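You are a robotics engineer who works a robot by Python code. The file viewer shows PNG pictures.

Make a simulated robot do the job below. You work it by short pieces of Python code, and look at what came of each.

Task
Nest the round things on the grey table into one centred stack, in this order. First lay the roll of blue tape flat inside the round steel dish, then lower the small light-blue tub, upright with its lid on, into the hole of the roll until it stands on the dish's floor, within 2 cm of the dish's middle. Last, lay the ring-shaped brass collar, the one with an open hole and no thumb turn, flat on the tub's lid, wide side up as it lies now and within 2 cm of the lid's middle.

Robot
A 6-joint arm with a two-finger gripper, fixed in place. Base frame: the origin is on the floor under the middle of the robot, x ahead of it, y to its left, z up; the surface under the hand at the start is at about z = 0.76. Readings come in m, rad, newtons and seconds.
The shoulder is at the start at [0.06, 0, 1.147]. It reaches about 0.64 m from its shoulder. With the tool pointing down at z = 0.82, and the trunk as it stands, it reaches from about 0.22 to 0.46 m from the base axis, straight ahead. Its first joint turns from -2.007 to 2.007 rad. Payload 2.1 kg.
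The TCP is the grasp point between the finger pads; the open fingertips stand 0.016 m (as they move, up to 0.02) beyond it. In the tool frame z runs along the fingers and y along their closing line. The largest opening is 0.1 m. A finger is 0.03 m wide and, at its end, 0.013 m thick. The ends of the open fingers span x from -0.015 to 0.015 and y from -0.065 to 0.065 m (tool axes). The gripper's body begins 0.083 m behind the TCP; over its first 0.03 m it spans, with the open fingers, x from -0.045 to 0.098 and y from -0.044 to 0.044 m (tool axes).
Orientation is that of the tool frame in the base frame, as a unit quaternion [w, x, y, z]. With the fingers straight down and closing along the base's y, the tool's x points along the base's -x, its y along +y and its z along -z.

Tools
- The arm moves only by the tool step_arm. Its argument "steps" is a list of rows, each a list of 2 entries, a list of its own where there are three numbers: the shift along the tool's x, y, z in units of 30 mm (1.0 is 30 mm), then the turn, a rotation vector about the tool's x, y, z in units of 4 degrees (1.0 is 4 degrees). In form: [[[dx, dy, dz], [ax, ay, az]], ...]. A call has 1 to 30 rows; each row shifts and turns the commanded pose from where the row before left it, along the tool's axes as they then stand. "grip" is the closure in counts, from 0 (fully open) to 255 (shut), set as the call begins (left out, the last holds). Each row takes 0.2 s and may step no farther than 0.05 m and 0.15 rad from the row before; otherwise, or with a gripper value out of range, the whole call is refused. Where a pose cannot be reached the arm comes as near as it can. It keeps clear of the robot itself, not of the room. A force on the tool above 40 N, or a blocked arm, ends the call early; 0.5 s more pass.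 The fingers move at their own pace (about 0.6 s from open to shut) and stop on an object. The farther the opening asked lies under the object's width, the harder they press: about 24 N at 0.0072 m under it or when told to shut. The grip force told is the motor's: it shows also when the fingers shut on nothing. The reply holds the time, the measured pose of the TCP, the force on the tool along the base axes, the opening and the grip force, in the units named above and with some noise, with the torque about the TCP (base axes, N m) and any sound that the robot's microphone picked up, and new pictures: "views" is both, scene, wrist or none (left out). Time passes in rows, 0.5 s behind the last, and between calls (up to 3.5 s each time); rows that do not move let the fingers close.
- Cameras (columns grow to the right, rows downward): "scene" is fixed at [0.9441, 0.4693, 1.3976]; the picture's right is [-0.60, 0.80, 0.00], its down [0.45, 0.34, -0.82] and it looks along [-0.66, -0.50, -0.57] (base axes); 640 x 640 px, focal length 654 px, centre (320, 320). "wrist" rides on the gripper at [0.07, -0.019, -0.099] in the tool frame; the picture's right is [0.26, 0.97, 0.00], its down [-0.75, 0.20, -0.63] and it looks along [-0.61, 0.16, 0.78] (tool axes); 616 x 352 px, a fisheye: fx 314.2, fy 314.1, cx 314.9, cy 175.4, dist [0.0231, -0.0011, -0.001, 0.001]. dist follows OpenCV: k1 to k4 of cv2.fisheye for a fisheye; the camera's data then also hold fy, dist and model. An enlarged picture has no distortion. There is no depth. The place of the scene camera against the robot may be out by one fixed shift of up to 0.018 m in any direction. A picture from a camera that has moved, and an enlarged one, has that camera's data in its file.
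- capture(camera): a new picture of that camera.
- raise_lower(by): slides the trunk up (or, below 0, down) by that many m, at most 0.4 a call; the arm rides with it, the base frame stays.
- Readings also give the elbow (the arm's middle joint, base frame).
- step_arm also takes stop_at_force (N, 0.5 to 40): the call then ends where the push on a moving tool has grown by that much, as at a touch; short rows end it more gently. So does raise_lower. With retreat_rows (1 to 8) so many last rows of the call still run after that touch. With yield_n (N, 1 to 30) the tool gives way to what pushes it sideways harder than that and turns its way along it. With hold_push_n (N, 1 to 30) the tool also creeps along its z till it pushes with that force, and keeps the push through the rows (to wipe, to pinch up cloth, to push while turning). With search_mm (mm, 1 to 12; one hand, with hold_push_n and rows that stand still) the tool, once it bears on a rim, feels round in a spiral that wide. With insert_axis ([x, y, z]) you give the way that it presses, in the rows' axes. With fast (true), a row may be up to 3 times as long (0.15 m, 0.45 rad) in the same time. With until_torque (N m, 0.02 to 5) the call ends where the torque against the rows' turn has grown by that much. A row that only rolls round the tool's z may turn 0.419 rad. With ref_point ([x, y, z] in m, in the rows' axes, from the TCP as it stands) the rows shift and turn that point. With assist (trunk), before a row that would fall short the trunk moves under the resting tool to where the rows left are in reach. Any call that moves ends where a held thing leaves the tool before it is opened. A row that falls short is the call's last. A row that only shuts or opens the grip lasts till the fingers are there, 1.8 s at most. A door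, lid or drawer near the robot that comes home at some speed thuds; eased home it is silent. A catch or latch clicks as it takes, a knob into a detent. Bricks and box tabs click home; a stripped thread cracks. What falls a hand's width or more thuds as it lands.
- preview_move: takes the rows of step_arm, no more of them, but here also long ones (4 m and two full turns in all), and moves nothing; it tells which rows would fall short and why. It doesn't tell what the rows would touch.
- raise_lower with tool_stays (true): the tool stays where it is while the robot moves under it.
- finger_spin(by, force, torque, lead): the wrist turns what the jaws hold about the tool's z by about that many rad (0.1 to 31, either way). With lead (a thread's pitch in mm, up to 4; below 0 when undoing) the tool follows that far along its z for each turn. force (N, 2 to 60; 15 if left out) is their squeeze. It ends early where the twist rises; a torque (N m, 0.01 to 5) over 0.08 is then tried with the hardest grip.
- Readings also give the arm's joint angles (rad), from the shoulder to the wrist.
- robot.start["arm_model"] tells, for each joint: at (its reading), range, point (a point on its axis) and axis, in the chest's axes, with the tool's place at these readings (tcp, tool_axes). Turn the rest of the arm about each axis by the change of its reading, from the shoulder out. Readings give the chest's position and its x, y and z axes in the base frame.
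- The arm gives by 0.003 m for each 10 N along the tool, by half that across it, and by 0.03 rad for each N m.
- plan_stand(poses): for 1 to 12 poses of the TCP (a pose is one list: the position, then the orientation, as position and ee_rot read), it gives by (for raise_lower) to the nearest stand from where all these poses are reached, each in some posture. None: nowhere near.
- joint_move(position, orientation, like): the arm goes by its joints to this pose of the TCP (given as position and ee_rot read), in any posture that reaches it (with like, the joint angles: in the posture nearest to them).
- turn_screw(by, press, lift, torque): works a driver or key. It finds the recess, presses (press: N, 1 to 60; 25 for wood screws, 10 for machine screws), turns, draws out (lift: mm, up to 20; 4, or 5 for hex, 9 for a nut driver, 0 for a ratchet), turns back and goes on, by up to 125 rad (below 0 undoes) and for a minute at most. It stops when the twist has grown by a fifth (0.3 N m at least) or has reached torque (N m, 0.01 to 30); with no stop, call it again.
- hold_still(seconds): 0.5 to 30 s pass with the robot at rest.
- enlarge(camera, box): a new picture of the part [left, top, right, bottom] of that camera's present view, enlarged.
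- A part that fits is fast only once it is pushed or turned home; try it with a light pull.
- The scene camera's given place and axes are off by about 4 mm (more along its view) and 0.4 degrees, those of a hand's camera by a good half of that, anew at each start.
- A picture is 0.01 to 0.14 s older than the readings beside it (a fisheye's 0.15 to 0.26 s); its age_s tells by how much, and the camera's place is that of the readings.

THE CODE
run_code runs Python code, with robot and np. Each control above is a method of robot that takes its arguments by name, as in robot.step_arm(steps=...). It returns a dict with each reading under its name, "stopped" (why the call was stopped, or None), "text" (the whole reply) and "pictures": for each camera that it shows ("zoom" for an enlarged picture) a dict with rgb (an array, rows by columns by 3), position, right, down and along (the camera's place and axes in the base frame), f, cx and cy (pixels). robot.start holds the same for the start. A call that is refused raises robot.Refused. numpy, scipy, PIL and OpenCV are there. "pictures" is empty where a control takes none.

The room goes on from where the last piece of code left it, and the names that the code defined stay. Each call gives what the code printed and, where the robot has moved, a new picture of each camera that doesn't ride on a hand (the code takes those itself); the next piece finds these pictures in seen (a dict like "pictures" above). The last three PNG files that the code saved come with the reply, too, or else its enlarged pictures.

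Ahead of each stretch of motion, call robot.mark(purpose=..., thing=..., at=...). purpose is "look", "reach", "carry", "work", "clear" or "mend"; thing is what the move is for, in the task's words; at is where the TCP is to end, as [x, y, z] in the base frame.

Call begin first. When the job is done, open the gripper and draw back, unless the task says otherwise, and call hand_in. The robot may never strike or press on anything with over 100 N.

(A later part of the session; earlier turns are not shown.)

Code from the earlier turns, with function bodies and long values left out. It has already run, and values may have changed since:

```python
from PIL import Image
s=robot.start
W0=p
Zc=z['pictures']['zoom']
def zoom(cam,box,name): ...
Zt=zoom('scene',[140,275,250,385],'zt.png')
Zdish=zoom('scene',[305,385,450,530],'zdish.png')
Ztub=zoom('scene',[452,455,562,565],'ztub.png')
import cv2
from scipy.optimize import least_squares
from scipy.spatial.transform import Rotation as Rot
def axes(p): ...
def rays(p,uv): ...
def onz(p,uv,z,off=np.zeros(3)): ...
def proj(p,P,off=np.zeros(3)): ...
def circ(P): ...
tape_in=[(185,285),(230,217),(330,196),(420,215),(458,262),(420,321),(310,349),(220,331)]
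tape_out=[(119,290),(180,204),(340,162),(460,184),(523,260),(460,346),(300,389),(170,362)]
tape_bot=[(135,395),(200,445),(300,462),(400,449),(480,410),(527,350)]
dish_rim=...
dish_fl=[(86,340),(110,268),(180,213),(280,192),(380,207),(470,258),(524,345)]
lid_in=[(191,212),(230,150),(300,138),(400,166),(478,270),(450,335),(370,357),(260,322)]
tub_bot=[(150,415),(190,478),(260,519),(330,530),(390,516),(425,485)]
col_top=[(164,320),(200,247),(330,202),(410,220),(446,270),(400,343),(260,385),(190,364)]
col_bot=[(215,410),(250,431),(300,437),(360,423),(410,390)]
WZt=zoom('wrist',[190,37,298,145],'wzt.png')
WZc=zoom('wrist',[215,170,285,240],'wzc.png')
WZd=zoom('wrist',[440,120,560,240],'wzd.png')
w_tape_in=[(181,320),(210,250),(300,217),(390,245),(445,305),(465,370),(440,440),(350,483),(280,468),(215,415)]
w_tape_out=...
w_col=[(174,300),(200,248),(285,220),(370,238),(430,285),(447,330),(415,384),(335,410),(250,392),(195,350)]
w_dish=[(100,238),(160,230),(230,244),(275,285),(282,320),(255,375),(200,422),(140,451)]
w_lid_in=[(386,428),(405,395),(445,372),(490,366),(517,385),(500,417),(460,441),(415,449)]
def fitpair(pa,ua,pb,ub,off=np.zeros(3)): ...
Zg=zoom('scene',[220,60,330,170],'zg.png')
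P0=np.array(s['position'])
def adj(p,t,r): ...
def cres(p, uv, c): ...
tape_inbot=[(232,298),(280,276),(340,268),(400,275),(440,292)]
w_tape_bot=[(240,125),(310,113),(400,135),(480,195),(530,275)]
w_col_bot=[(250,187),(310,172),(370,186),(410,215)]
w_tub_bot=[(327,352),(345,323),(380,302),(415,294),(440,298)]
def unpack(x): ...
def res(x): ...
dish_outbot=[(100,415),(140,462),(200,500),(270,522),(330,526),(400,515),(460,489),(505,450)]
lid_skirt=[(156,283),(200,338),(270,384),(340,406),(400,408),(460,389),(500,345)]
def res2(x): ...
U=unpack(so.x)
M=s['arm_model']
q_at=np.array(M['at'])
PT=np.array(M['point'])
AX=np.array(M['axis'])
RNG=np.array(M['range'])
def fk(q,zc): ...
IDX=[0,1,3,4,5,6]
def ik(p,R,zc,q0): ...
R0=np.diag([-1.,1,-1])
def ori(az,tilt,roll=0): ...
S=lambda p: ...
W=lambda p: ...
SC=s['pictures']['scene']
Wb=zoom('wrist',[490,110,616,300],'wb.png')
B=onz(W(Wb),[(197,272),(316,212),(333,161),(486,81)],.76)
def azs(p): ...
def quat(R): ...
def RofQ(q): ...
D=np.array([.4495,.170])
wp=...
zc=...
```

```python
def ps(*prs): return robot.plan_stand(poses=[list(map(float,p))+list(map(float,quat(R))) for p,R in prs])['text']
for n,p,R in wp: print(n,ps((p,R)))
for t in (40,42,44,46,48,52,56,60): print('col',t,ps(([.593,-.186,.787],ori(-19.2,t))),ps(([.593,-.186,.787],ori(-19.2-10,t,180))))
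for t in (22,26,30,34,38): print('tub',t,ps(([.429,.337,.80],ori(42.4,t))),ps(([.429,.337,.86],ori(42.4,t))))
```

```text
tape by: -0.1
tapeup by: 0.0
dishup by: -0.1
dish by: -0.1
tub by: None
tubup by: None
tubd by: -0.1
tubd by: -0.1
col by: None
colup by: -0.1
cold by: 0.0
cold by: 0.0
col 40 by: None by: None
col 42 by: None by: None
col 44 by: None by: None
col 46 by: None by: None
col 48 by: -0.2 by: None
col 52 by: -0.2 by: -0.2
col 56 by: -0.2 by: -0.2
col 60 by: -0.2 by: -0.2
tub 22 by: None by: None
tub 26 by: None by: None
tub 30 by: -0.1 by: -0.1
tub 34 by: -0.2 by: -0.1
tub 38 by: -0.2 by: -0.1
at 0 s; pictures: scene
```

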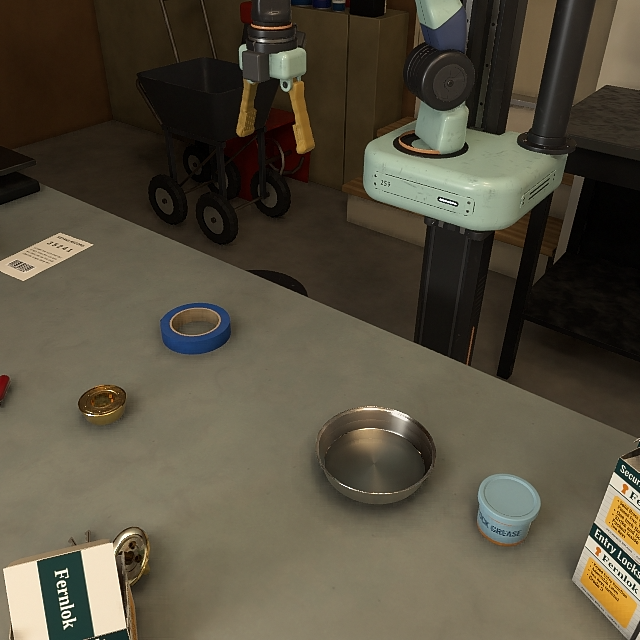

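```python
from scipy.spatial.transform import Slerp
from scipy.special import comb
CP=np.array(s['position'],float); CR=RofQ(s['ee_rot'])
def path(ctrl,R1,n,rot=(0,1),p0=None,Ra=None):
    # Bezier through control points, eased; rotation eased over the given part of the way
    p0=CP if p0 is None else p0; Ra=CR if Ra is None else Ra
    C=np.array([p0]+[np.array(c,float) for c in ctrl]); k=len(C)-1
    u=np.linspace(0,1,600); Bz=sum(comb(k,i)*(u**i*(1-u)**(k-i))[:,None]*C[i] for i in range(k+1))
    L=np.r_[0,np.cumsum(np.linalg.norm(np.diff(Bz,axis=0),axis=1))]; L=L/L[-1] if L[-1]>0 else u
    t=(np.arange(n)+.5)/n; v=np.minimum(1,np.minimum(t,1-t)/.25)+.08; f=np.cumsum(v)/v.sum()
    P=np.c_[[np.interp(f,L,Bz[:,i]) for i in range(3)]].T
    g=np.clip((f-rot[0])/(rot[1]-rot[0]),0,1)
    if callable(R1): Rs=[R1(p,x) for p,x in zip(P,g)]
    else: Rs=Slerp([0,1],Rot.from_matrix([Ra,R1]))(g).as_matrix()
    return list(zip(P,Rs))
def rows(poses,p=None,R=None):
    p=CP if p is None else p; R=CR if R is None else R; out=[]
    for p1,R1 in poses:
        out.append([(R.T@(p1-p)/.03).tolist(),(np.degrees(Rot.from_matrix(R.T@R1).as_rotvec())/4).tolist()]); p,R=p1,R1
    return out
def chk(poses):
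    r=np.array(rows(poses)); return np.linalg.norm(r[:,0],axis=1).max()*.03,np.radians(np.linalg.norm(r[:,1],axis=1).max()*4)
def go(poses,**kw):
    global CP,CR,LAST
    r=robot.step_arm(steps=rows(poses),**kw); LAST=r
    CP,CR=poses[-1]; mp=np.array(r['position']); mR=RofQ(r['ee_rot'])
    print(r['text']); print('err',mp-CP,np.degrees(Rot.from_matrix(mR@CR.T).as_rotvec()))
    if r['stopped']: CP,CR=mp,mR
    return r
def cnt(w): return int(round(255*(1-w/.1)))
T=[.380,-.178,.828]
robot.mark(purpose='reach',thing='roll of blue tape',at=[.380,-.178,.79])
r=robot.raise_lower(by=-.17); print(r['text'])
CP=np.array(r['position']); 
r=go(path([[.35,-.173,.88],T],ori(0,0),6),grip=cnt(.045),views='wrist')
W1=robot.capture(camera='wrist')['pictures']['wrist']; Image.fromarray(W1['rgb']).resize((1232,704),Image.LANCZOS).save('w1.png')
Z1=zoom('scene',[120,185,300,365],'z1.png')
```

```text
time_s: 2.5
position: [0.2528, -0.1544, 0.9093]
ee_rot: [0.0, 0.0, 1.0, 0.0]
ft_force: [-0.4, -0.7, 0.2]
moment: [0.0, 0.03, 0.02]
grip_width: 0.0998
gripper_force: 0.0
joint angles: [0.668, 0.103, 0.0, 1.923, 0.0, 1.115, -0.668]
elbow: [0.0982, -0.0337, 1.1912]
trunk travel left (down, up): [-0.612, 0.378]
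chest position: [0.0007, -0.0004, 0.9774]
chest axes: [[1.0, 0.0, 0.0], [0.0, 1.0, 0.0], [0.0, 0.0, 1.0]]
time_s: 4.3
position: [0.3823, -0.1778, 0.8272]
ee_rot: [0.0, 0.0, 1.0, 0.0]
ft_force: [-0.5, 0.0, -0.3]
moment: [0.01, -0.02, -0.01]
grip_width: 0.0458
gripper_force: 0.1
joint angles: [0.503, 0.777, 0.0, 1.265, 0.002, 1.1, -0.504]
elbow: [0.2109, -0.0832, 1.111]
joints allow a turn about the tool's z of: [3.491, -2.443]
trunk travel left (down, up): [-0.612, 0.378]
chest position: [0.0007, -0.0003, 0.9774]
chest axes: [[1.0, 0.0, 0.0], [0.0, 1.0, -0.0001], [0.0, 0.0001, 1.0]]
err [ 0.0023  0.0002 -0.0008] [0. 0. 0.]
at 4 s; pictures: scene, w1.png, z1.png
```

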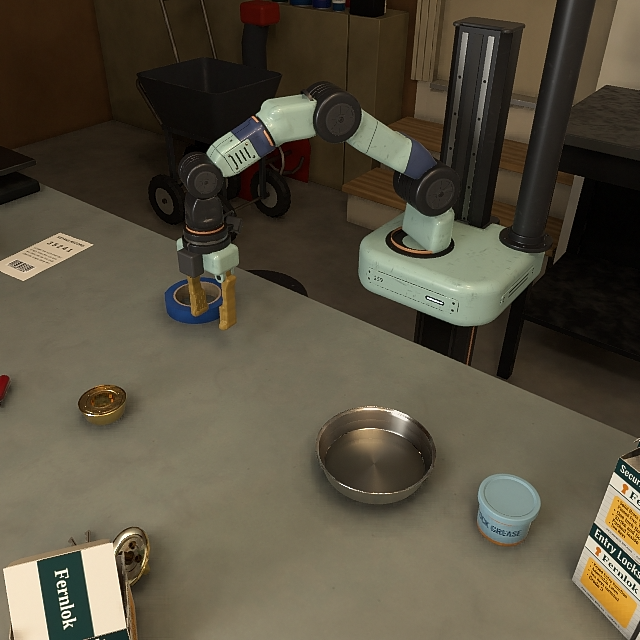

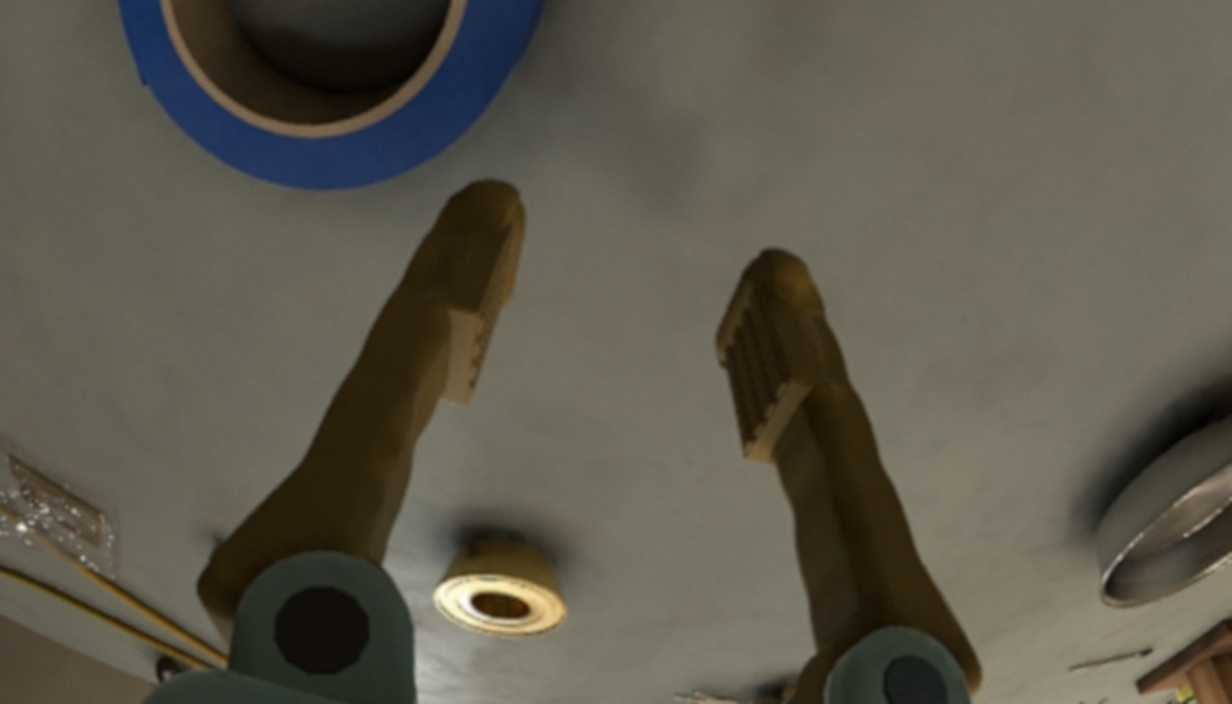

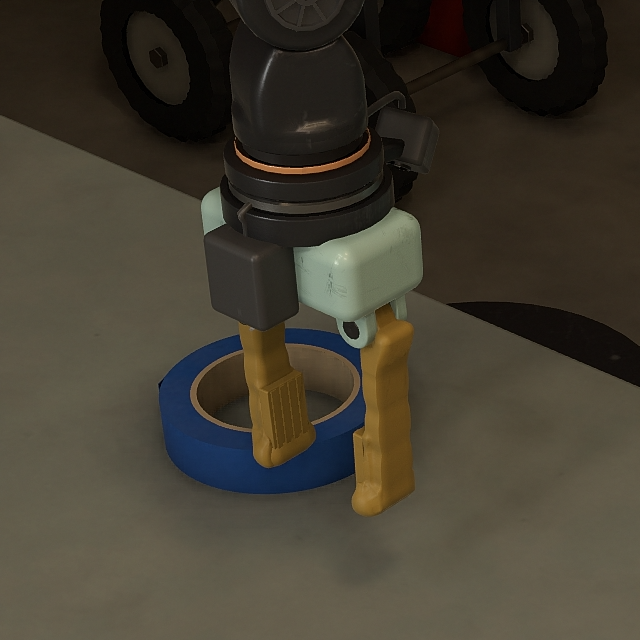

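```python
Z1t=zoom('scene',[140,245,250,355],'z1t.png')
W1t=zoom('wrist',[50,0,290,130],'w1t.png'); print(W1t['rgb'].shape)
a=s['pictures']['scene']['rgb'].astype(int); b=robot.capture(camera='scene')['pictures']['scene']['rgb'].astype(int)
Image.fromarray(np.clip(np.abs(a-b)*4,0,255).astype('uint8')).save('diff.png')
print([np.round(p,3) for p,R in path([[.35,-.173,.88],T],ori(0,0),6,p0=np.array([.2528,-.1544,.9093]))])
```

```text
(616, 616, 3)
[array([ 0.265, -0.157,  0.906]), array([ 0.295, -0.162,  0.894]), array([ 0.324, -0.168,  0.88 ]), array([ 0.351, -0.173,  0.862]), array([ 0.373, -0.177,  0.838]), array([ 0.38 , -0.178,  0.828])]
at 4 s; pictures: z1t.png, w1t.png, diff.png
```

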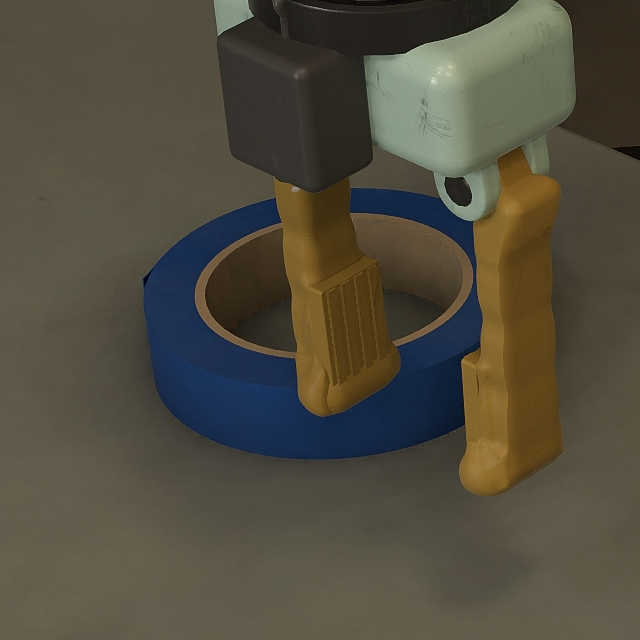

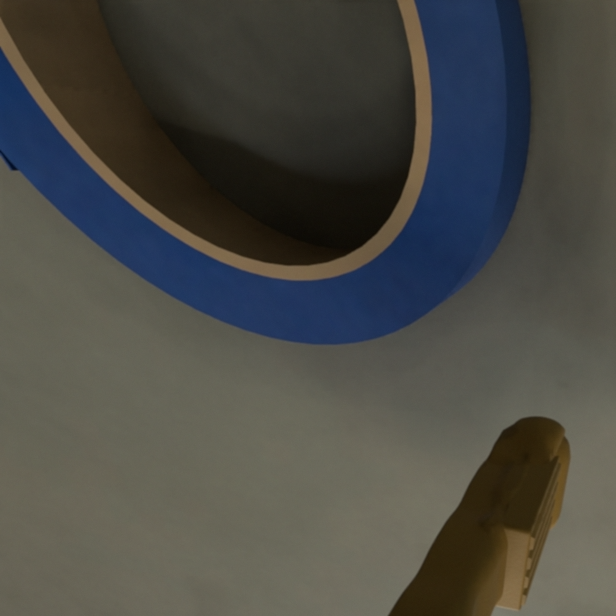

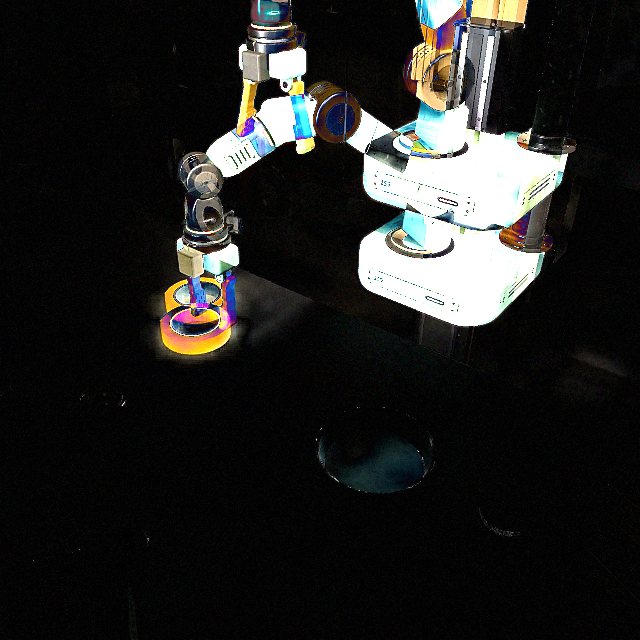

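```python
t2_in=[(205,293),(222,258),(260,235),(380,221),(430,234),(463,278),(445,315),(400,342),(280,351),(230,334)]
t2_out=[(143,297),(175,244),(230,211),(360,188),(430,197),(280,386),(190,361)]
t2_bot=[(160,400),(210,438),(280,457),(340,458),(400,449),(450,432)]
w2_in=[(15,35),(70,125),(140,197),(220,247),(300,266),(360,247),(400,198),(416,120),(410,55)]
w2_out=[(30,182),(100,248),(200,312),(270,338),(330,344),(400,329)]
print(circ(onz(S(Z1t),t2_in,.784)),circ(onz(S(Z1t),t2_out,.784)),circ(onz(S(Z1t),t2_bot,.7596)))
print(circ(onz(W(W1t),w2_in,.784)),circ(onz(W(W1t),w2_out,.784)))
W1c=zoom('wrist',[205,250,295,340],'w1c.png')
W1d=zoom('wrist',[526,205,616,310],'w1d.png')
P1=np.array(LAST['position']); im=Z1t['rgb'].copy()
for sy in(-1,1):
  for y in (.0229,.0359):
    for x in(-.015,0,.015):
      u=proj(S(Z1t),P1+[x,sy*y,-.02])[0]; cv2.circle(im,tuple(int(round(t)) for t in u),2,(255,0,0),-1)
  u=proj(S(Z1t),P1+[0,sy*.0229,0])[0]; cv2.circle(im,tuple(int(round(t)) for t in u),2,(0,255,0),-1)
Image.fromarray(im).save('z1t.png')
```

```text
[ 0.3186 -0.2834  0.0383  0.0004] [ 0.3183 -0.2842  0.0556  0.0002] [ 0.3178 -0.2838  0.0567  0.0002]
[ 0.3194 -0.2814  0.0373  0.0002] [ 0.3198 -0.282   0.0549  0.0001]
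at 4 s; pictures: w1c.png, w1d.png, z1t.png
```

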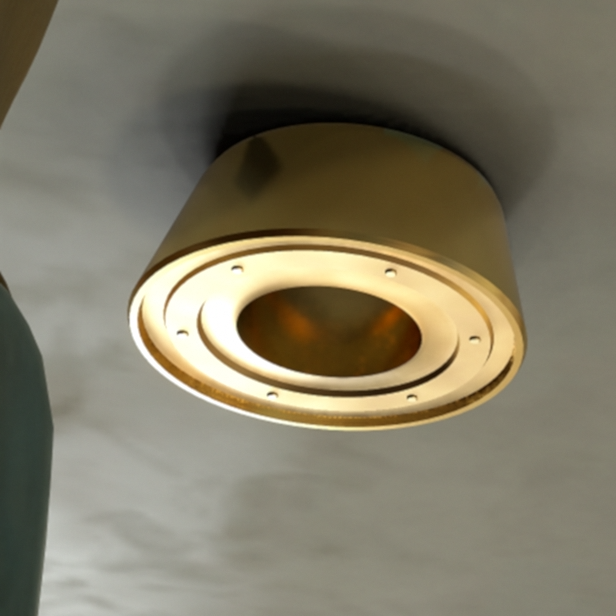

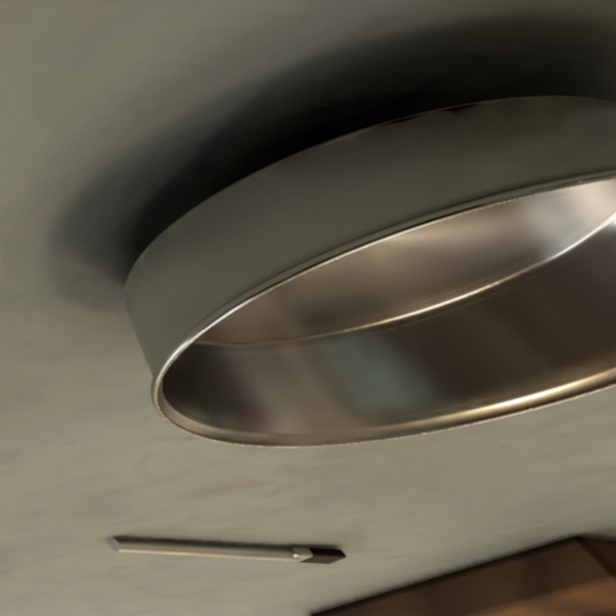

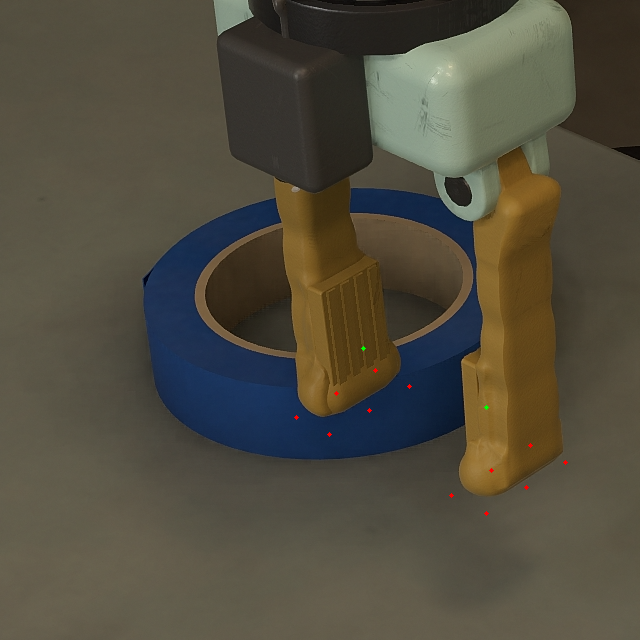

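```python
PAR=dict(sx=U['ts'][0],sy=U['ts'][1],sz=U['ts'][2],sa=U['rs'][0],sb=U['rs'][1],sc=U['rs'][2],wx=0,wy=0,wz=0,wa=0,wb=0,wc=0,zt=.76,
 t1x=.38,t1y=-.2246,t2x=.319,t2y=-.283,th=.0245,tri=.0377,tro=.056,cx=.593,cy=-.186,ch=.0238,crt=.0322,crb=.0253,
 dx=.4495,dy=.17,dh=.041,dr=.0745,dfh=.012,dfr=.063,dbh=.012,dbr=.065,ux=.429,uy=.3366,uh=.05,uri=.0273,urb=.029,ush=.044,usr=.0345)
OBS=[] # (pic, is_wrist, pts, xy-prefix, height names, radius name)
def ob(p,w,uv,c,h,r): OBS.append((p,w,uv,c,h,r))
ob(Zt,0,tape_in[:1]+tape_in[2:],'t1',['th'],'tri');ob(Zt,0,tape_out,'t1',['th'],'tro');ob(Zt,0,tape_bot,'t1',[],'tro');ob(Zt,0,tape_inbot,'t1',[],'tri')
ob(WZt,1,w_tape_in,'t1',['th'],'tri');ob(WZt,1,w_tape_out,'t1',['th'],'tro');ob(WZt,1,w_tape_bot,'t1',[],'tro')
ob(Z1t,0,t2_in,'t2',['th'],'tri');ob(Z1t,0,t2_out,'t2',['th'],'tro');ob(Z1t,0,t2_bot,'t2',[],'tro');ob(W1t,1,w2_in,'t2',['th'],'tri');ob(W1t,1,w2_out,'t2',['th'],'tro')
ob(Zc,0,col_top,'c',['ch'],'crt');ob(Zc,0,col_bot,'c',[],'crb');ob(WZc,1,w_col,'c',['ch'],'crt');ob(WZc,1,w_col_bot,'c',[],'crb')
ob(W1c,1,[(128,318),(160,266),(230,238),(310,232),(400,247),(480,287),(526,345),(490,397),(420,424),(350,430),(260,418),(170,378)],'c',['ch'],'crt')
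ob(W1c,1,[(230,149),(270,130),(330,122),(400,133),(460,159),(490,186)],'c',[],'crb')
ob(Zdish,0,dish_rim,'d',['dh'],'dr');ob(Zdish,0,dish_fl,'d',['dfh'],'dfr');ob(Zdish,0,dish_outbot,'d',['dbh'],'dbr');ob(WZd,1,w_dish,'d',['dh'],'dr')
ob(W1d,1,[(600,175),(500,197),(400,229),(300,270),(200,329),(154,395),(190,433),(280,447),(400,437),(500,417),(600,390)],'d',['dh'],'dr')
ob(W1d,1,[(240,345),(320,337),(400,319),(480,290),(560,255),(605,225)],'d',['dfh'],'dfr')
ob(W1d,1,[(133,267),(180,218),(260,171),(360,131),(460,104),(560,96)],'d',['dbh'],'dbr')
ob(Ztub,0,lid_in,'u',['uh'],'uri');ob(Ztub,0,tub_bot,'u',[],'urb');ob(Ztub,0,lid_skirt,'u',['ush'],'usr');ob(WZd,1,w_lid_in,'u',['uh'],'uri');ob(WZd,1,w_tub_bot,'u',[],'urb')
PTS=[(Zg,P0+[0,-.056,-.015],(148,432),6),(Zg,P0+[0,.056,-.015],(497,527),6)]
def Sx(p,d): return adj(p,np.array([d['sx'],d['sy'],d['sz']]),np.array([d['sa'],d['sb'],d['sc']]))
def Wx(p,d): A=axes(p).T; return adj(p,A@[d['wx'],d['wy'],d['wz']],A@[d['wa'],d['wb'],d['wc']])
S=lambda p:Sx(p,PAR); W=lambda p:Wx(p,PAR)
EXTRA=[]
def solve(show=True):
    ks=list(PAR)
    def f(x):
        d=dict(zip(ks,x)); r=[]
        for p,w,uv,c,h,rr in OBS:
            cc=[d[c+'x'],d[c+'y'],d['zt']+sum(d[k] for k in h),d[rr]]
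            sig=max(2,p['f']*.0006/np.linalg.norm(np.array(p['position'])-cc[:3]))
            r.append(cres(Wx(p,d) if w else Sx(p,d),uv,cc)/sig)
        for p,X,uv,sg in PTS: r.append((proj(Sx(p,d),X)[0]-uv)/sg)
        r+=[x[0:3]/.011,x[3:6]/.005,x[6:9]/.002,x[9:12]/.003,[(d['zt']-.76)/.01]]
        for e in EXTRA: r.append([e(d)])
        return np.concatenate(r)
    o=least_squares(f,np.array([PAR[k] for k in ks],float),loss='soft_l1',x_scale=.001); PAR.update(zip(ks,o.x))
    if show: print({k:round(float(v),4) for k,v in PAR.items()},'rms',np.sqrt(np.mean(o.fun**2)))
solve()
```

```text
{'sx': 0.014, 'sy': -0.0, 'sz': -0.0079, 'sa': 0.0095, 'sb': 0.0125, 'sc': 0.0106, 'wx': 0.0005, 'wy': -0.0006, 'wz': 0.0003, 'wa': 0.0024, 'wb': 0.0005, 'wc': -0.0075, 'zt': 0.7579, 't1x': 0.3808, 't1y': -0.2238, 't2x': 0.3196, 't2y': -0.2833, 'th': 0.0247, 'tri': 0.038, 'tro': 0.0562, 'cx': 0.5942, 'cy': -0.1835, 'ch': 0.0236, 'crt': 0.0323, 'crb': 0.0257, 'dx': 0.4478, 'dy': 0.1731, 'dh': 0.0417, 'dr': 0.0749, 'dfh': 0.0129, 'dfr': 0.0633, 'dbh': 0.0123, 'dbr': 0.065, 'ux': 0.4258, 'uy': 0.3403, 'uh': 0.0508, 'uri': 0.0274, 'urb': 0.0285, 'ush': 0.045, 'usr': 0.0346} rms 0.6270242162601714
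at 4 s; pictures: none, as the robot has not moved
```

```python
G=np.array([.3196,-.2373,.786])
robot.mark(purpose='reach',thing='roll of blue tape',at=G.tolist())
CP=np.array([.3812,-.1778,.8275])
r=go(path([[G[0],G[1],.829],[G[0],G[1],.813]],ori(0,0),5))
W2=robot.capture(camera='wrist')['pictures']['wrist']
def overlay(p,w,circles,name,scale=1):
    q=W(p) if w else S(p); im=np.array(Image.fromarray(p['rgb']).resize((p['rgb'].shape[1]*scale,p['rgb'].shape[0]*scale),Image.LANCZOS))
    a=np.linspace(0,2*np.pi,48,endpoint=False)
    for c in circles:
        for u in proj(q,np.c_[c[0]+c[3]*np.cos(a),c[1]+c[3]*np.sin(a),np.full(48,c[2])]):
            if np.all(np.abs(u)<5000): cv2.circle(im,tuple(int(round(t*scale)) for t in u),1,(255,0,0),-1)
    Image.fromarray(im).save(name)
d=PAR; cs=[(d['t2x'],d['t2y'],d['zt']+d['th'],d['tri']),(d['t2x'],d['t2y'],d['zt']+d['th'],d['tro'])]
overlay(W2,1,cs,'w2.png',2)
Z2=zoom('scene',[140,235,250,345],'z2.png')
```

```text
time_s: 5.9
position: [0.318, -0.2375, 0.8129]
ee_rot: [0.001, -0.001, 1.0, 0.002]
ft_force: [-0.2, -0.1, 0.6]
moment: [0.0, 0.01, -0.03]
grip_width: 0.0458
gripper_force: 0.1
joint angles: [0.744, 0.724, 0.0, 1.442, 0.005, 0.976, -0.747]
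elbow: [0.1835, -0.1128, 1.122]
joints allow a turn about the tool's z of: [3.665, -2.269]
trunk travel left (down, up): [-0.612, 0.378]
chest position: [0.0009, -0.0003, 0.9774]
chest axes: [[1.0, 0.0, -0.0002], [0.0, 1.0, -0.0001], [0.0002, 0.0001, 1.0]]
err [-0.0016 -0.0002 -0.0001] [ 0.2292 -0.1146  0.1146]
at 6 s; pictures: scene, w2.png, z2.png
```

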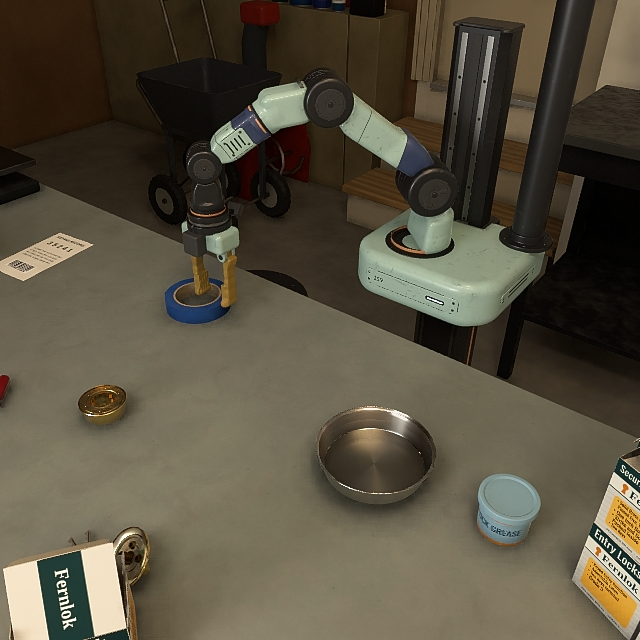

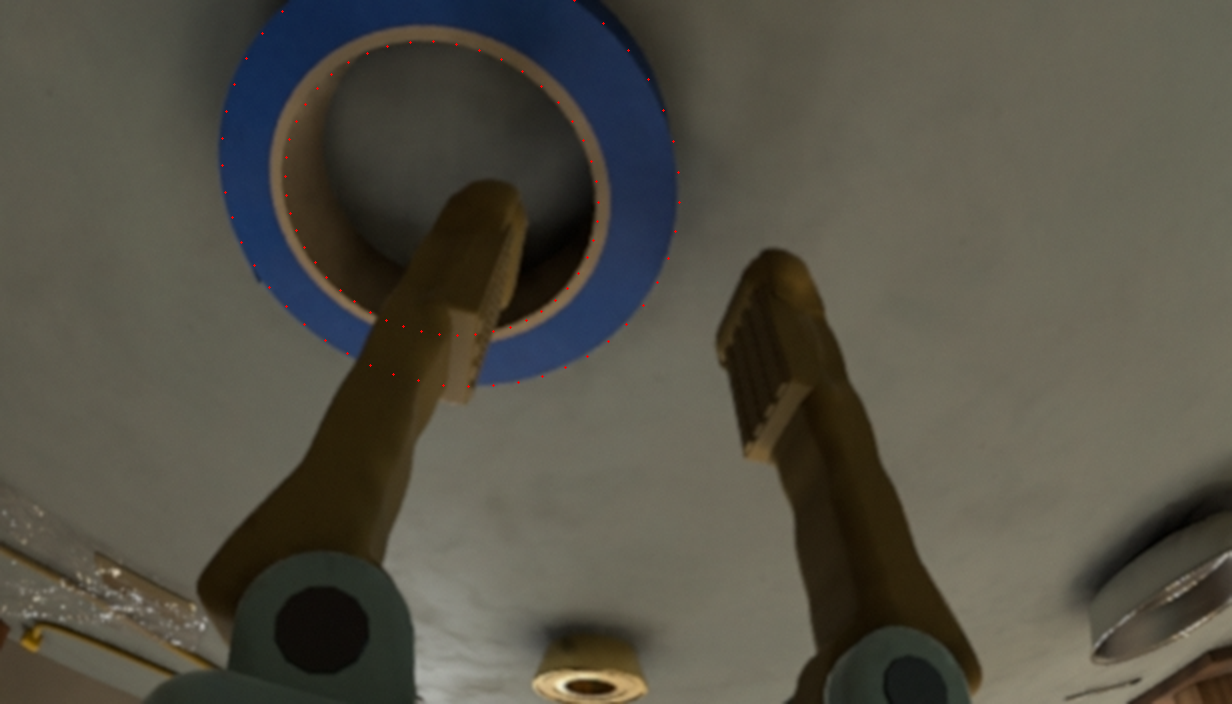

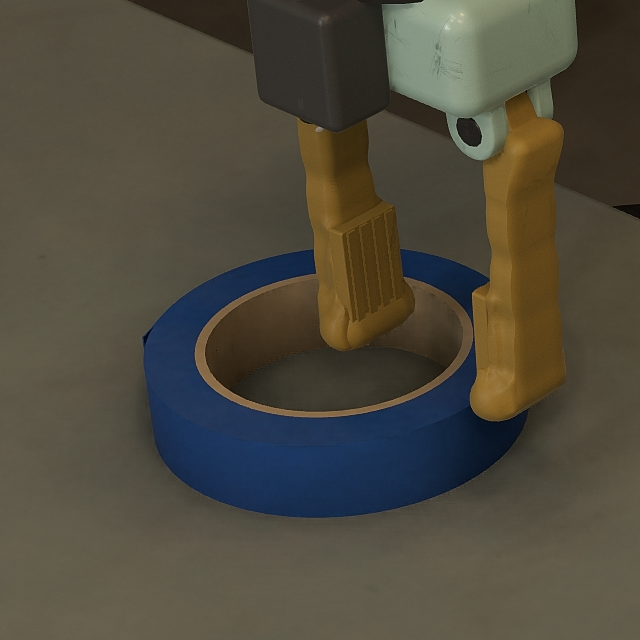

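```python
G=np.array([.3204,-.2373,.785])
r=go(path([G],ori(0,0),3))
r=go([(CP,CR)],grip=255)
W3=robot.capture(camera='wrist')['pictures']['wrist']; overlay(W3,1,cs,'w3.png',2)
Z3=zoom('scene',[140,235,250,345],'z3.png')
W3z=zoom('wrist',[230,40,400,210],'w3z.png')
```

```text
time_s: 6.9
position: [0.3194, -0.2358, 0.7852]
ee_rot: [0.0, -0.001, 1.0, 0.002]
ft_force: [-0.3, -0.4, -0.5]
moment: [0.01, 0.03, 0.01]
grip_width: 0.0458
gripper_force: 0.0
joint angles: [0.738, 0.789, 0.0, 1.47, 0.002, 0.885, -0.742]
elbow: [0.1885, -0.1184, 1.11]
joints allow a turn about the tool's z of: [3.665, -2.269]
trunk travel left (down, up): [-0.612, 0.378]
chest position: [0.0007, -0.0004, 0.9774]
chest axes: [[1.0, 0.0, 0.0], [0.0, 1.0, 0.0], [0.0, 0.0, 1.0]]
err [-0.001   0.0015  0.0002] [0.2292 0.     0.1146]
time_s: 8.0
position: [0.3196, -0.2358, 0.7851]
ee_rot: [0.0, -0.001, 1.0, 0.001]
ft_force: [0.0, 0.5, 0.3]
mean force: [0.06, 0.32, 0.24]
moment: [0.0, -0.01, 0.01]
grip_width: 0.0186
gripper_force: 24.0
joint angles: [0.738, 0.787, 0.0, 1.471, 0.002, 0.881, -0.74]
elbow: [0.1886, -0.1182, 1.1104]
joints allow a turn about the tool's z of: [3.665, -2.269]
trunk travel left (down, up): [-0.612, 0.378]
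chest position: [0.0008, -0.0004, 0.9774]
chest axes: [[1.0, 0.0, -0.0001], [0.0, 1.0, 0.0], [0.0001, 0.0, 1.0]]
err [-0.0008  0.0015  0.0001] [0.1146 0.     0.1146]
at 8 s; pictures: scene, w3.png, z3.png, w3z.png
```

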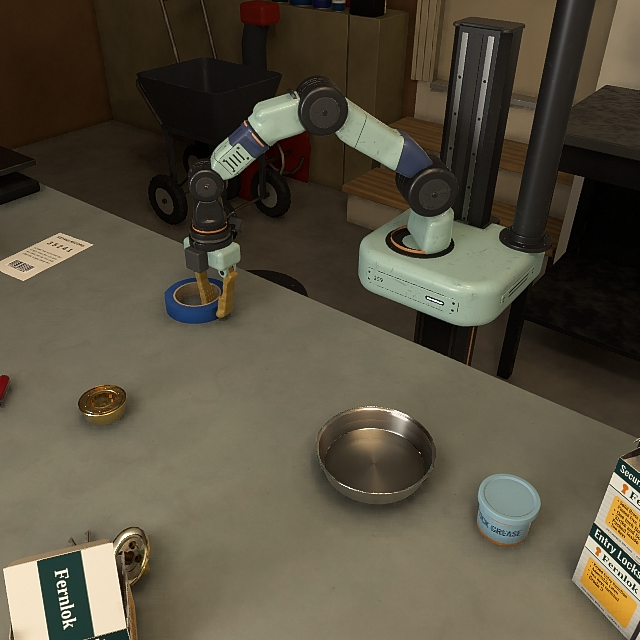

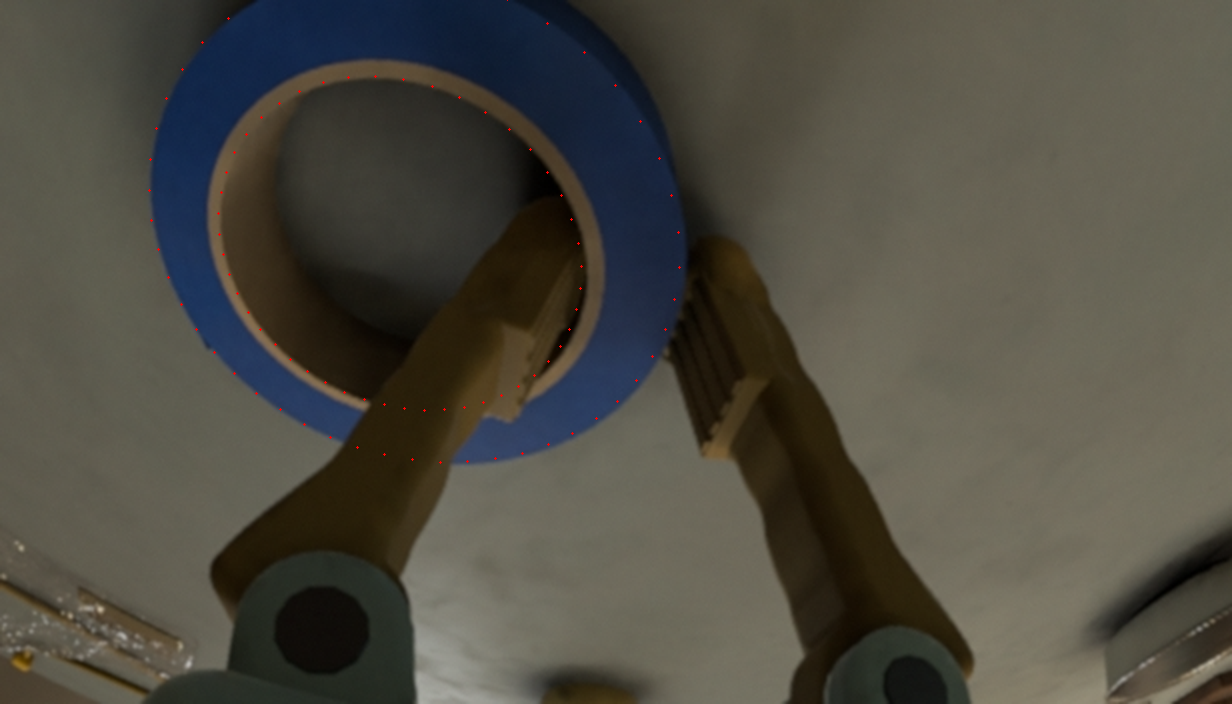

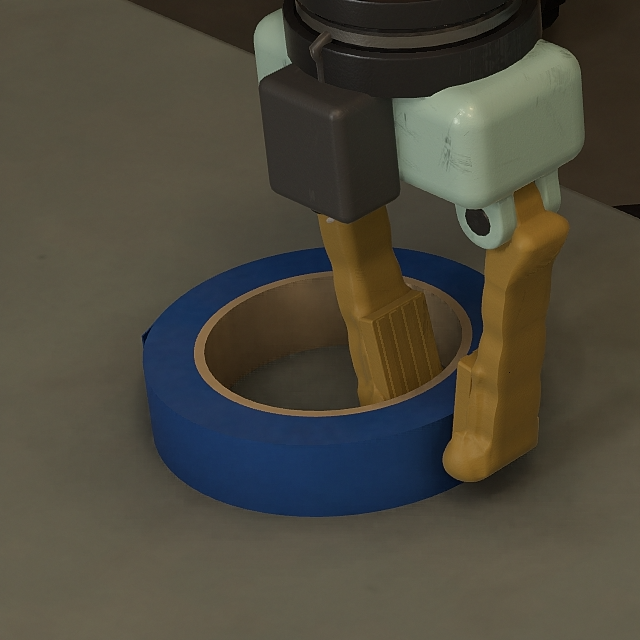

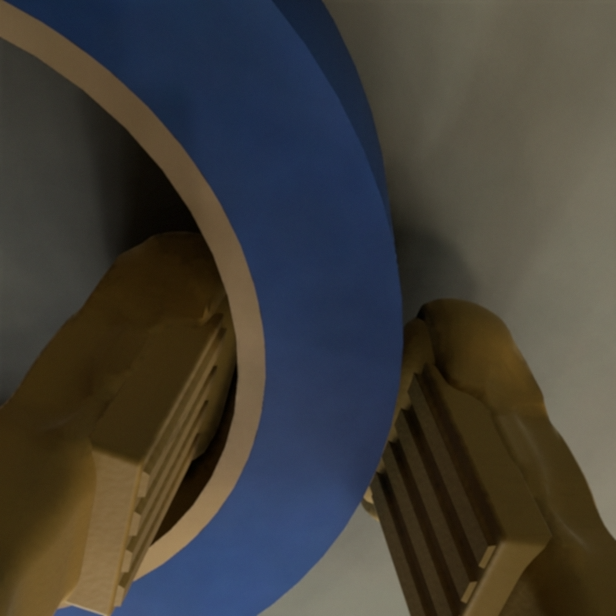

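```python
Pg=np.array(LAST['position'])
D=np.array([PAR['dx'],PAR['dy']]); yaw=70; e=np.array([np.cos(np.radians(90+yaw)),np.sin(np.radians(90+yaw))])
H=np.r_[D+.042*e,.858]
pp=path([CP+[0,0,.09],CP+[0.01,0.03,.10],[.385,.08,.885],H],ori(yaw,0),16,rot=(.1,1))
print(chk(pp)); pv=robot.preview_move(steps=rows(pp)); print(pv['text']); print({k:v for k,v in pv.items() if k not in('text','pictures')})
print(np.array([p for p,R in pp]))
```

```text
(np.float64(0.03961752049785213), np.float64(0.11039733220446078))
every row is in reach
{'stopped': None, 'every row is in reach': ''}
[[ 0.3204 -0.2372  0.7925]
 [ 0.3208 -0.236   0.8092]
 [ 0.3227 -0.2282  0.8336]
 [ 0.3285 -0.2028  0.8562]
 [ 0.3363 -0.166   0.8682]
 [ 0.3443 -0.1276  0.8739]
 [ 0.3522 -0.0889  0.8766]
 [ 0.36   -0.0501  0.8776]
 [ 0.3678 -0.0112  0.8773]
 [ 0.3756  0.0276  0.8761]
 [ 0.3834  0.0664  0.8739]
 [ 0.3912  0.1051  0.8707]
 [ 0.3982  0.1392  0.8667]
 [ 0.4034  0.1642  0.8629]
 [ 0.4068  0.1803  0.8597]
 [ 0.4083  0.1874  0.858 ]]
at 8 s; pictures: scene
```

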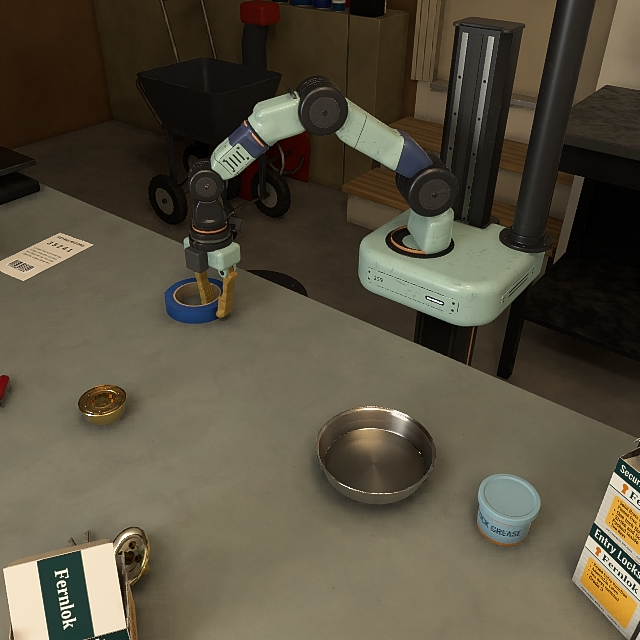

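```python
robot.mark(purpose='carry',thing='roll of blue tape',at=[float(H[0]),float(H[1]),.798])
pp=path([CP+[0,0,.09],CP+[0.01,0.03,.10],[.385,.08,.885],H],ori(yaw,0),18,rot=(.1,1))
r=go(pp)
c=robot.capture(camera='wrist'); W4=c['pictures']['wrist']
Pm=np.array(r['position']); tc=Pm[:2]-.047*e; zt=Pm[2]-.0025
d=PAR
overlay(W4,1,[(*tc,zt,d['tri']),(*tc,zt,d['tro']),(d['dx'],d['dy'],d['zt']+d['dh'],d['dr']),(d['dx'],d['dy'],d['zt']+d['dfh'],d['dfr']),(d['ux'],d['uy'],d['zt']+d['uh'],d['uri'])],'w4.png',2)
Z4=zoom('scene',[290,330,470,510],'z4.png')
```

```text
time_s: 12.0
position: [0.4064, 0.1875, 0.8566]
ee_rot: [-0.002, -0.573, 0.82, -0.001]
ft_force: [0.7, 0.5, -1.2]
moment: [0.03, 0.02, 0.0]
grip_width: 0.0186
gripper_force: 23.9
joint angles: [-0.497, 0.92, 0.0, 0.84, -0.002, 1.388, -0.723]
elbow: [0.2298, 0.0904, 1.0846]
joints allow a turn about the tool's z of: [3.665, -2.269]
trunk travel left (down, up): [-0.612, 0.378]
chest position: [0.001, 0.0001, 0.9774]
chest axes: [[1.0, 0.0, -0.0003], [0.0, 1.0, -0.0005], [0.0003, 0.0005, 1.0]]
err [-0.0019  0.0001 -0.0014] [-0.2252  0.122  -0.1098]
at 12 s; pictures: scene, w4.png, z4.png
```

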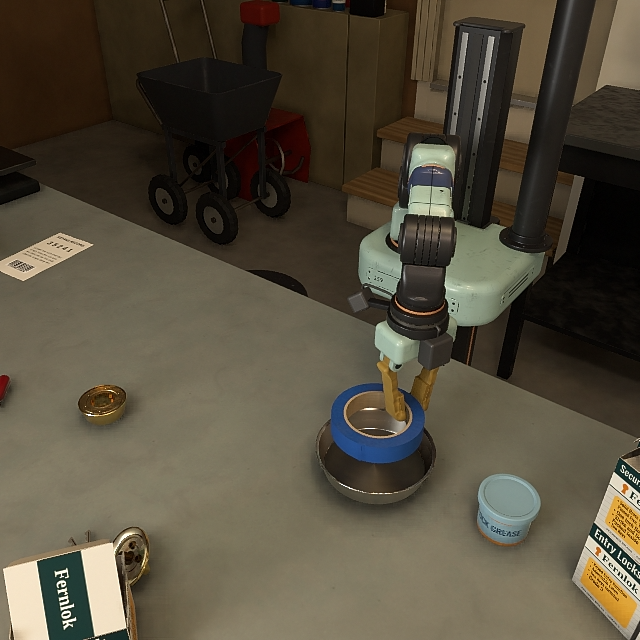

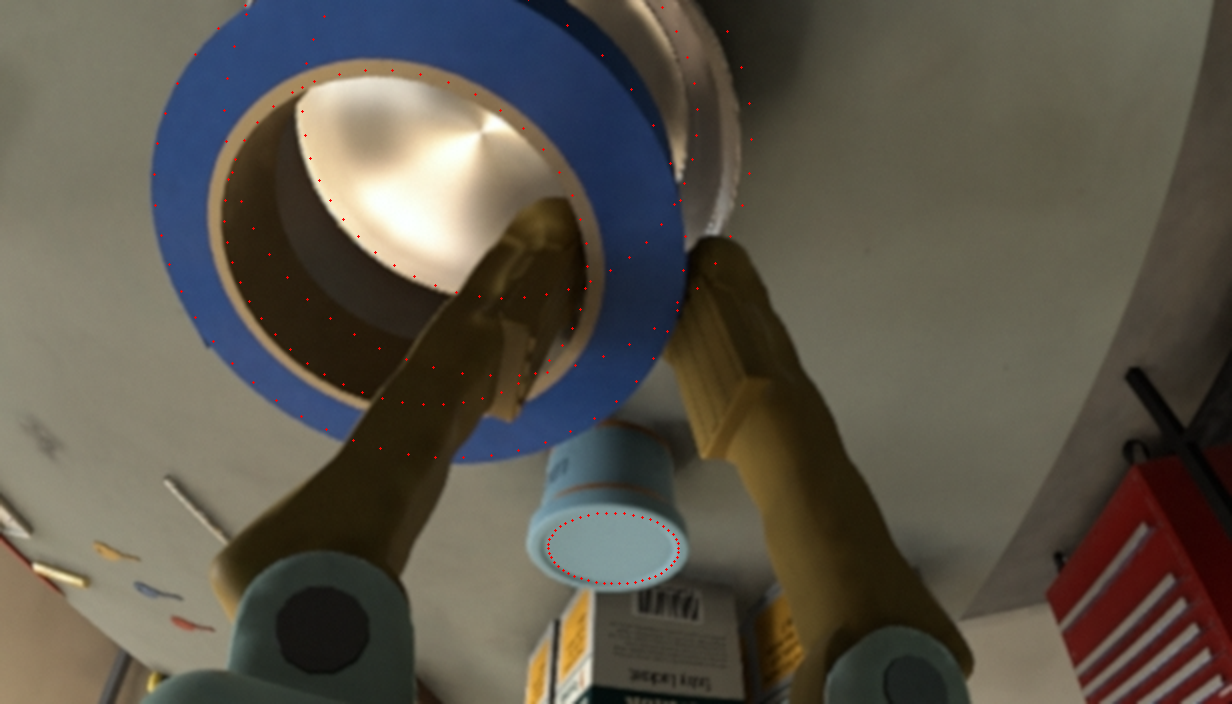

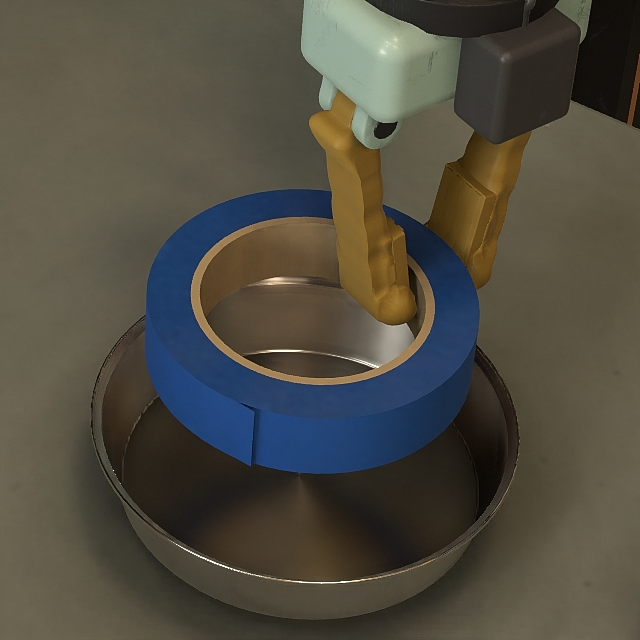

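```python
W4d=zoom('wrist',[135,0,385,170],'w4d.png')
W4u=zoom('wrist',[255,205,355,305],'w4u.png')
print(W4['position'],W4d['position'],W4u['position'],c.get('position'))
print(W4['along'],W4d['along'],W4u['along'])
t4_in=[(201,285),(222,247),(270,226),(320,222),(419,280),(418,335),(380,367),(320,378),(260,366),(215,330)]
t4_out=[(147,295),(170,240),(230,201),(310,189),(420,224),(465,268),(479,315),(440,383),(380,413),(320,418),(220,392),(165,345)]
t4_bot=[(150,378),(175,420),(215,450),(300,473),(370,467),(430,441),(465,402)]
print(circ(onz(S(Z4),t4_in,zt)),circ(onz(S(Z4),t4_out,zt)),circ(onz(S(Z4),t4_bot,zt-.0247)),tc)
print(onz(S(Z4),[(300,472)],.771),onz(W(W4),[(483/2,129/2)],.771))
```

```text
[0.4002 0.1167 0.9561] [0.4002 0.1167 0.9561] [0.4002 0.1167 0.9561] None
[ 0.0538  0.6244 -0.7792] [ 0.0538  0.6244 -0.7792] [ 0.0538  0.6244 -0.7792]
[0.4464 0.1717 0.0385 0.0004] [0.4467 0.1718 0.0561 0.0004] [0.4478 0.1718 0.0562 0.0005] [0.4506 0.1714]
[[0.447 0.173 0.771]] [[0.4498 0.173  0.771 ]]
at 12 s; pictures: w4d.png, w4u.png
```

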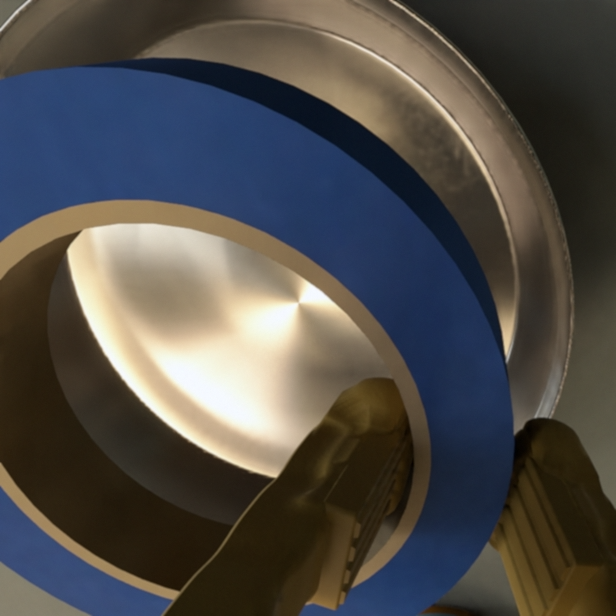

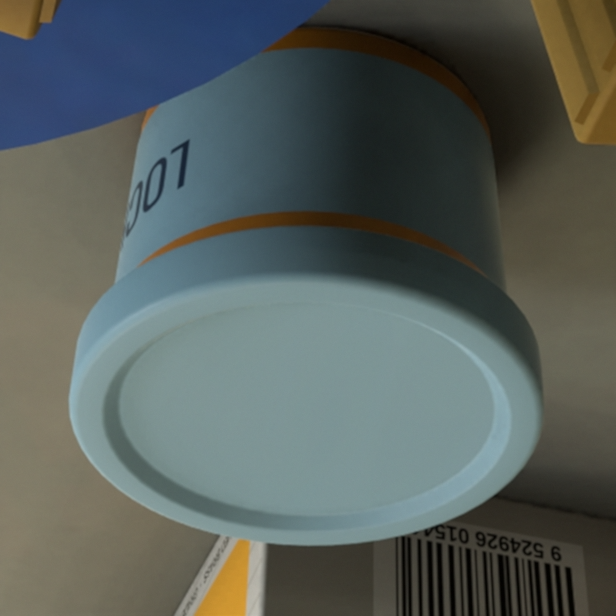

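```python
PAR.update(t4x=.449,t4y=.172,t4z=.072,dwh=.038,dwr=.071)
ob(Z4,0,t4_in,'t4',['t4z','th'],'tri');ob(Z4,0,t4_out,'t4',['t4z','th'],'tro');ob(Z4,0,t4_bot,'t4',['t4z'],'tro')
w4_in=[(10,270),(70,234),(145,223),(230,239),(310,285),(370,346),(410,430),(20,497),(90,556),(170,588)]
w4_out=[(20,73),(100,67),(200,86),(300,127),(400,197),(470,285),(512,420),(480,545),(420,600),(10,577),(60,607)]
w4_fl=[(66,260),(95,335),(150,405),(210,450),(265,474),(160,42),(260,19),(360,47),(440,111),(495,200),(518,290)]
w4_rim=[(420,11),(480,70),(535,155),(567,250),(574,320),(562,390),(10,24)]
ob(W4d,1,w4_in,'t4',['t4z','th'],'tri');ob(W4d,1,w4_out,'t4',['t4z','th'],'tro');ob(W4d,1,w4_fl,'d',['dfh'],'dfr');ob(W4d,1,w4_rim,'d',['dh'],'dr')
ob(W4u,1,[(119,405),(145,350),(210,313),(310,302),(400,317),(465,352),(495,410),(465,468),(400,503),(320,516),(220,502),(150,461)],'u',['uh'],'uri')
ob(W4u,1,[(310,27),(370,33),(430,57),(475,98)],'u',[],'urb')
ob(W4u,1,[(125,277),(180,246),(250,229),(310,226),(400,238),(470,268),(520,310)],'u',['ush'],'usr')
solve()
d=PAR
print('tape top z',d['zt']+d['t4z']+d['th'],'expected',zt)
for nm,pic,A,B_ in(('w',W(W4d),w4_out,w4_fl),('s',S(Z4),t4_out,None)):
    print(nm,circ(onz(pic,A,d['zt']+d['t4z']+d['th'])),circ(onz(pic,B_,d['zt']+d['dfh'])) if B_ else onz(pic,[(300,472)],d['zt']+d['dfh']))
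print(onz(W(W4d),[(299,301)],d['zt']+d['dfh']))
# top of the dish wall
for z in(.795,.797,.799): print(z,circ(onz(S(Zdish),[(61,270),(85,200),(150,142),(230,116),(300,111),(400,128),(470,160),(530,215),(565,310)],z)))
```

```text
{'sx': 0.0161, 'sy': 0.0008, 'sz': -0.007, 'sa': 0.0103, 'sb': 0.0129, 'sc': 0.0096, 'wx': 0.0021, 'wy': 0.0008, 'wz': 0.0006, 'wa': 0.0026, 'wb': -0.0002, 'wc': -0.007, 'zt': 0.7581, 't1x': 0.3817, 't1y': -0.2223, 't2x': 0.3204, 't2y': -0.2818, 'th': 0.0247, 'tri': 0.0381, 'tro': 0.0563, 'cx': 0.5953, 'cy': -0.182, 'ch': 0.0238, 'crt': 0.0324, 'crb': 0.0255, 'dx': 0.4491, 'dy': 0.1749, 'dh': 0.042, 'dr': 0.0747, 'dfh': 0.0135, 'dfr': 0.0628, 'dbh': 0.0126, 'dbr': 0.065, 'ux': 0.4265, 'uy': 0.342, 'uh': 0.0506, 'uri': 0.0272, 'urb': 0.0286, 'ush': 0.0441, 'usr': 0.0343, 't4x': 0.4496, 't4y': 0.1739, 't4z': 0.0734, 'dwh': 0.0049, 'dwr': 0.0931} rms 0.7404547837606787
tape top z 0.8562177575863708 expected 0.8541000000000001
w [0.4507 0.1736 0.0567 0.0008] [0.4493 0.1746 0.0625 0.0005]
s [0.4495 0.1742 0.056  0.0004] [[0.4484 0.1747 0.7716]]
[[0.4487 0.1749 0.7716]]
0.795 [0.4468 0.1736 0.0716 0.0002]
0.797 [0.4485 0.1746 0.0713 0.0002]
0.799 [0.4502 0.1756 0.0711 0.0002]
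at 12 s; pictures: none, as the robot has not moved
```

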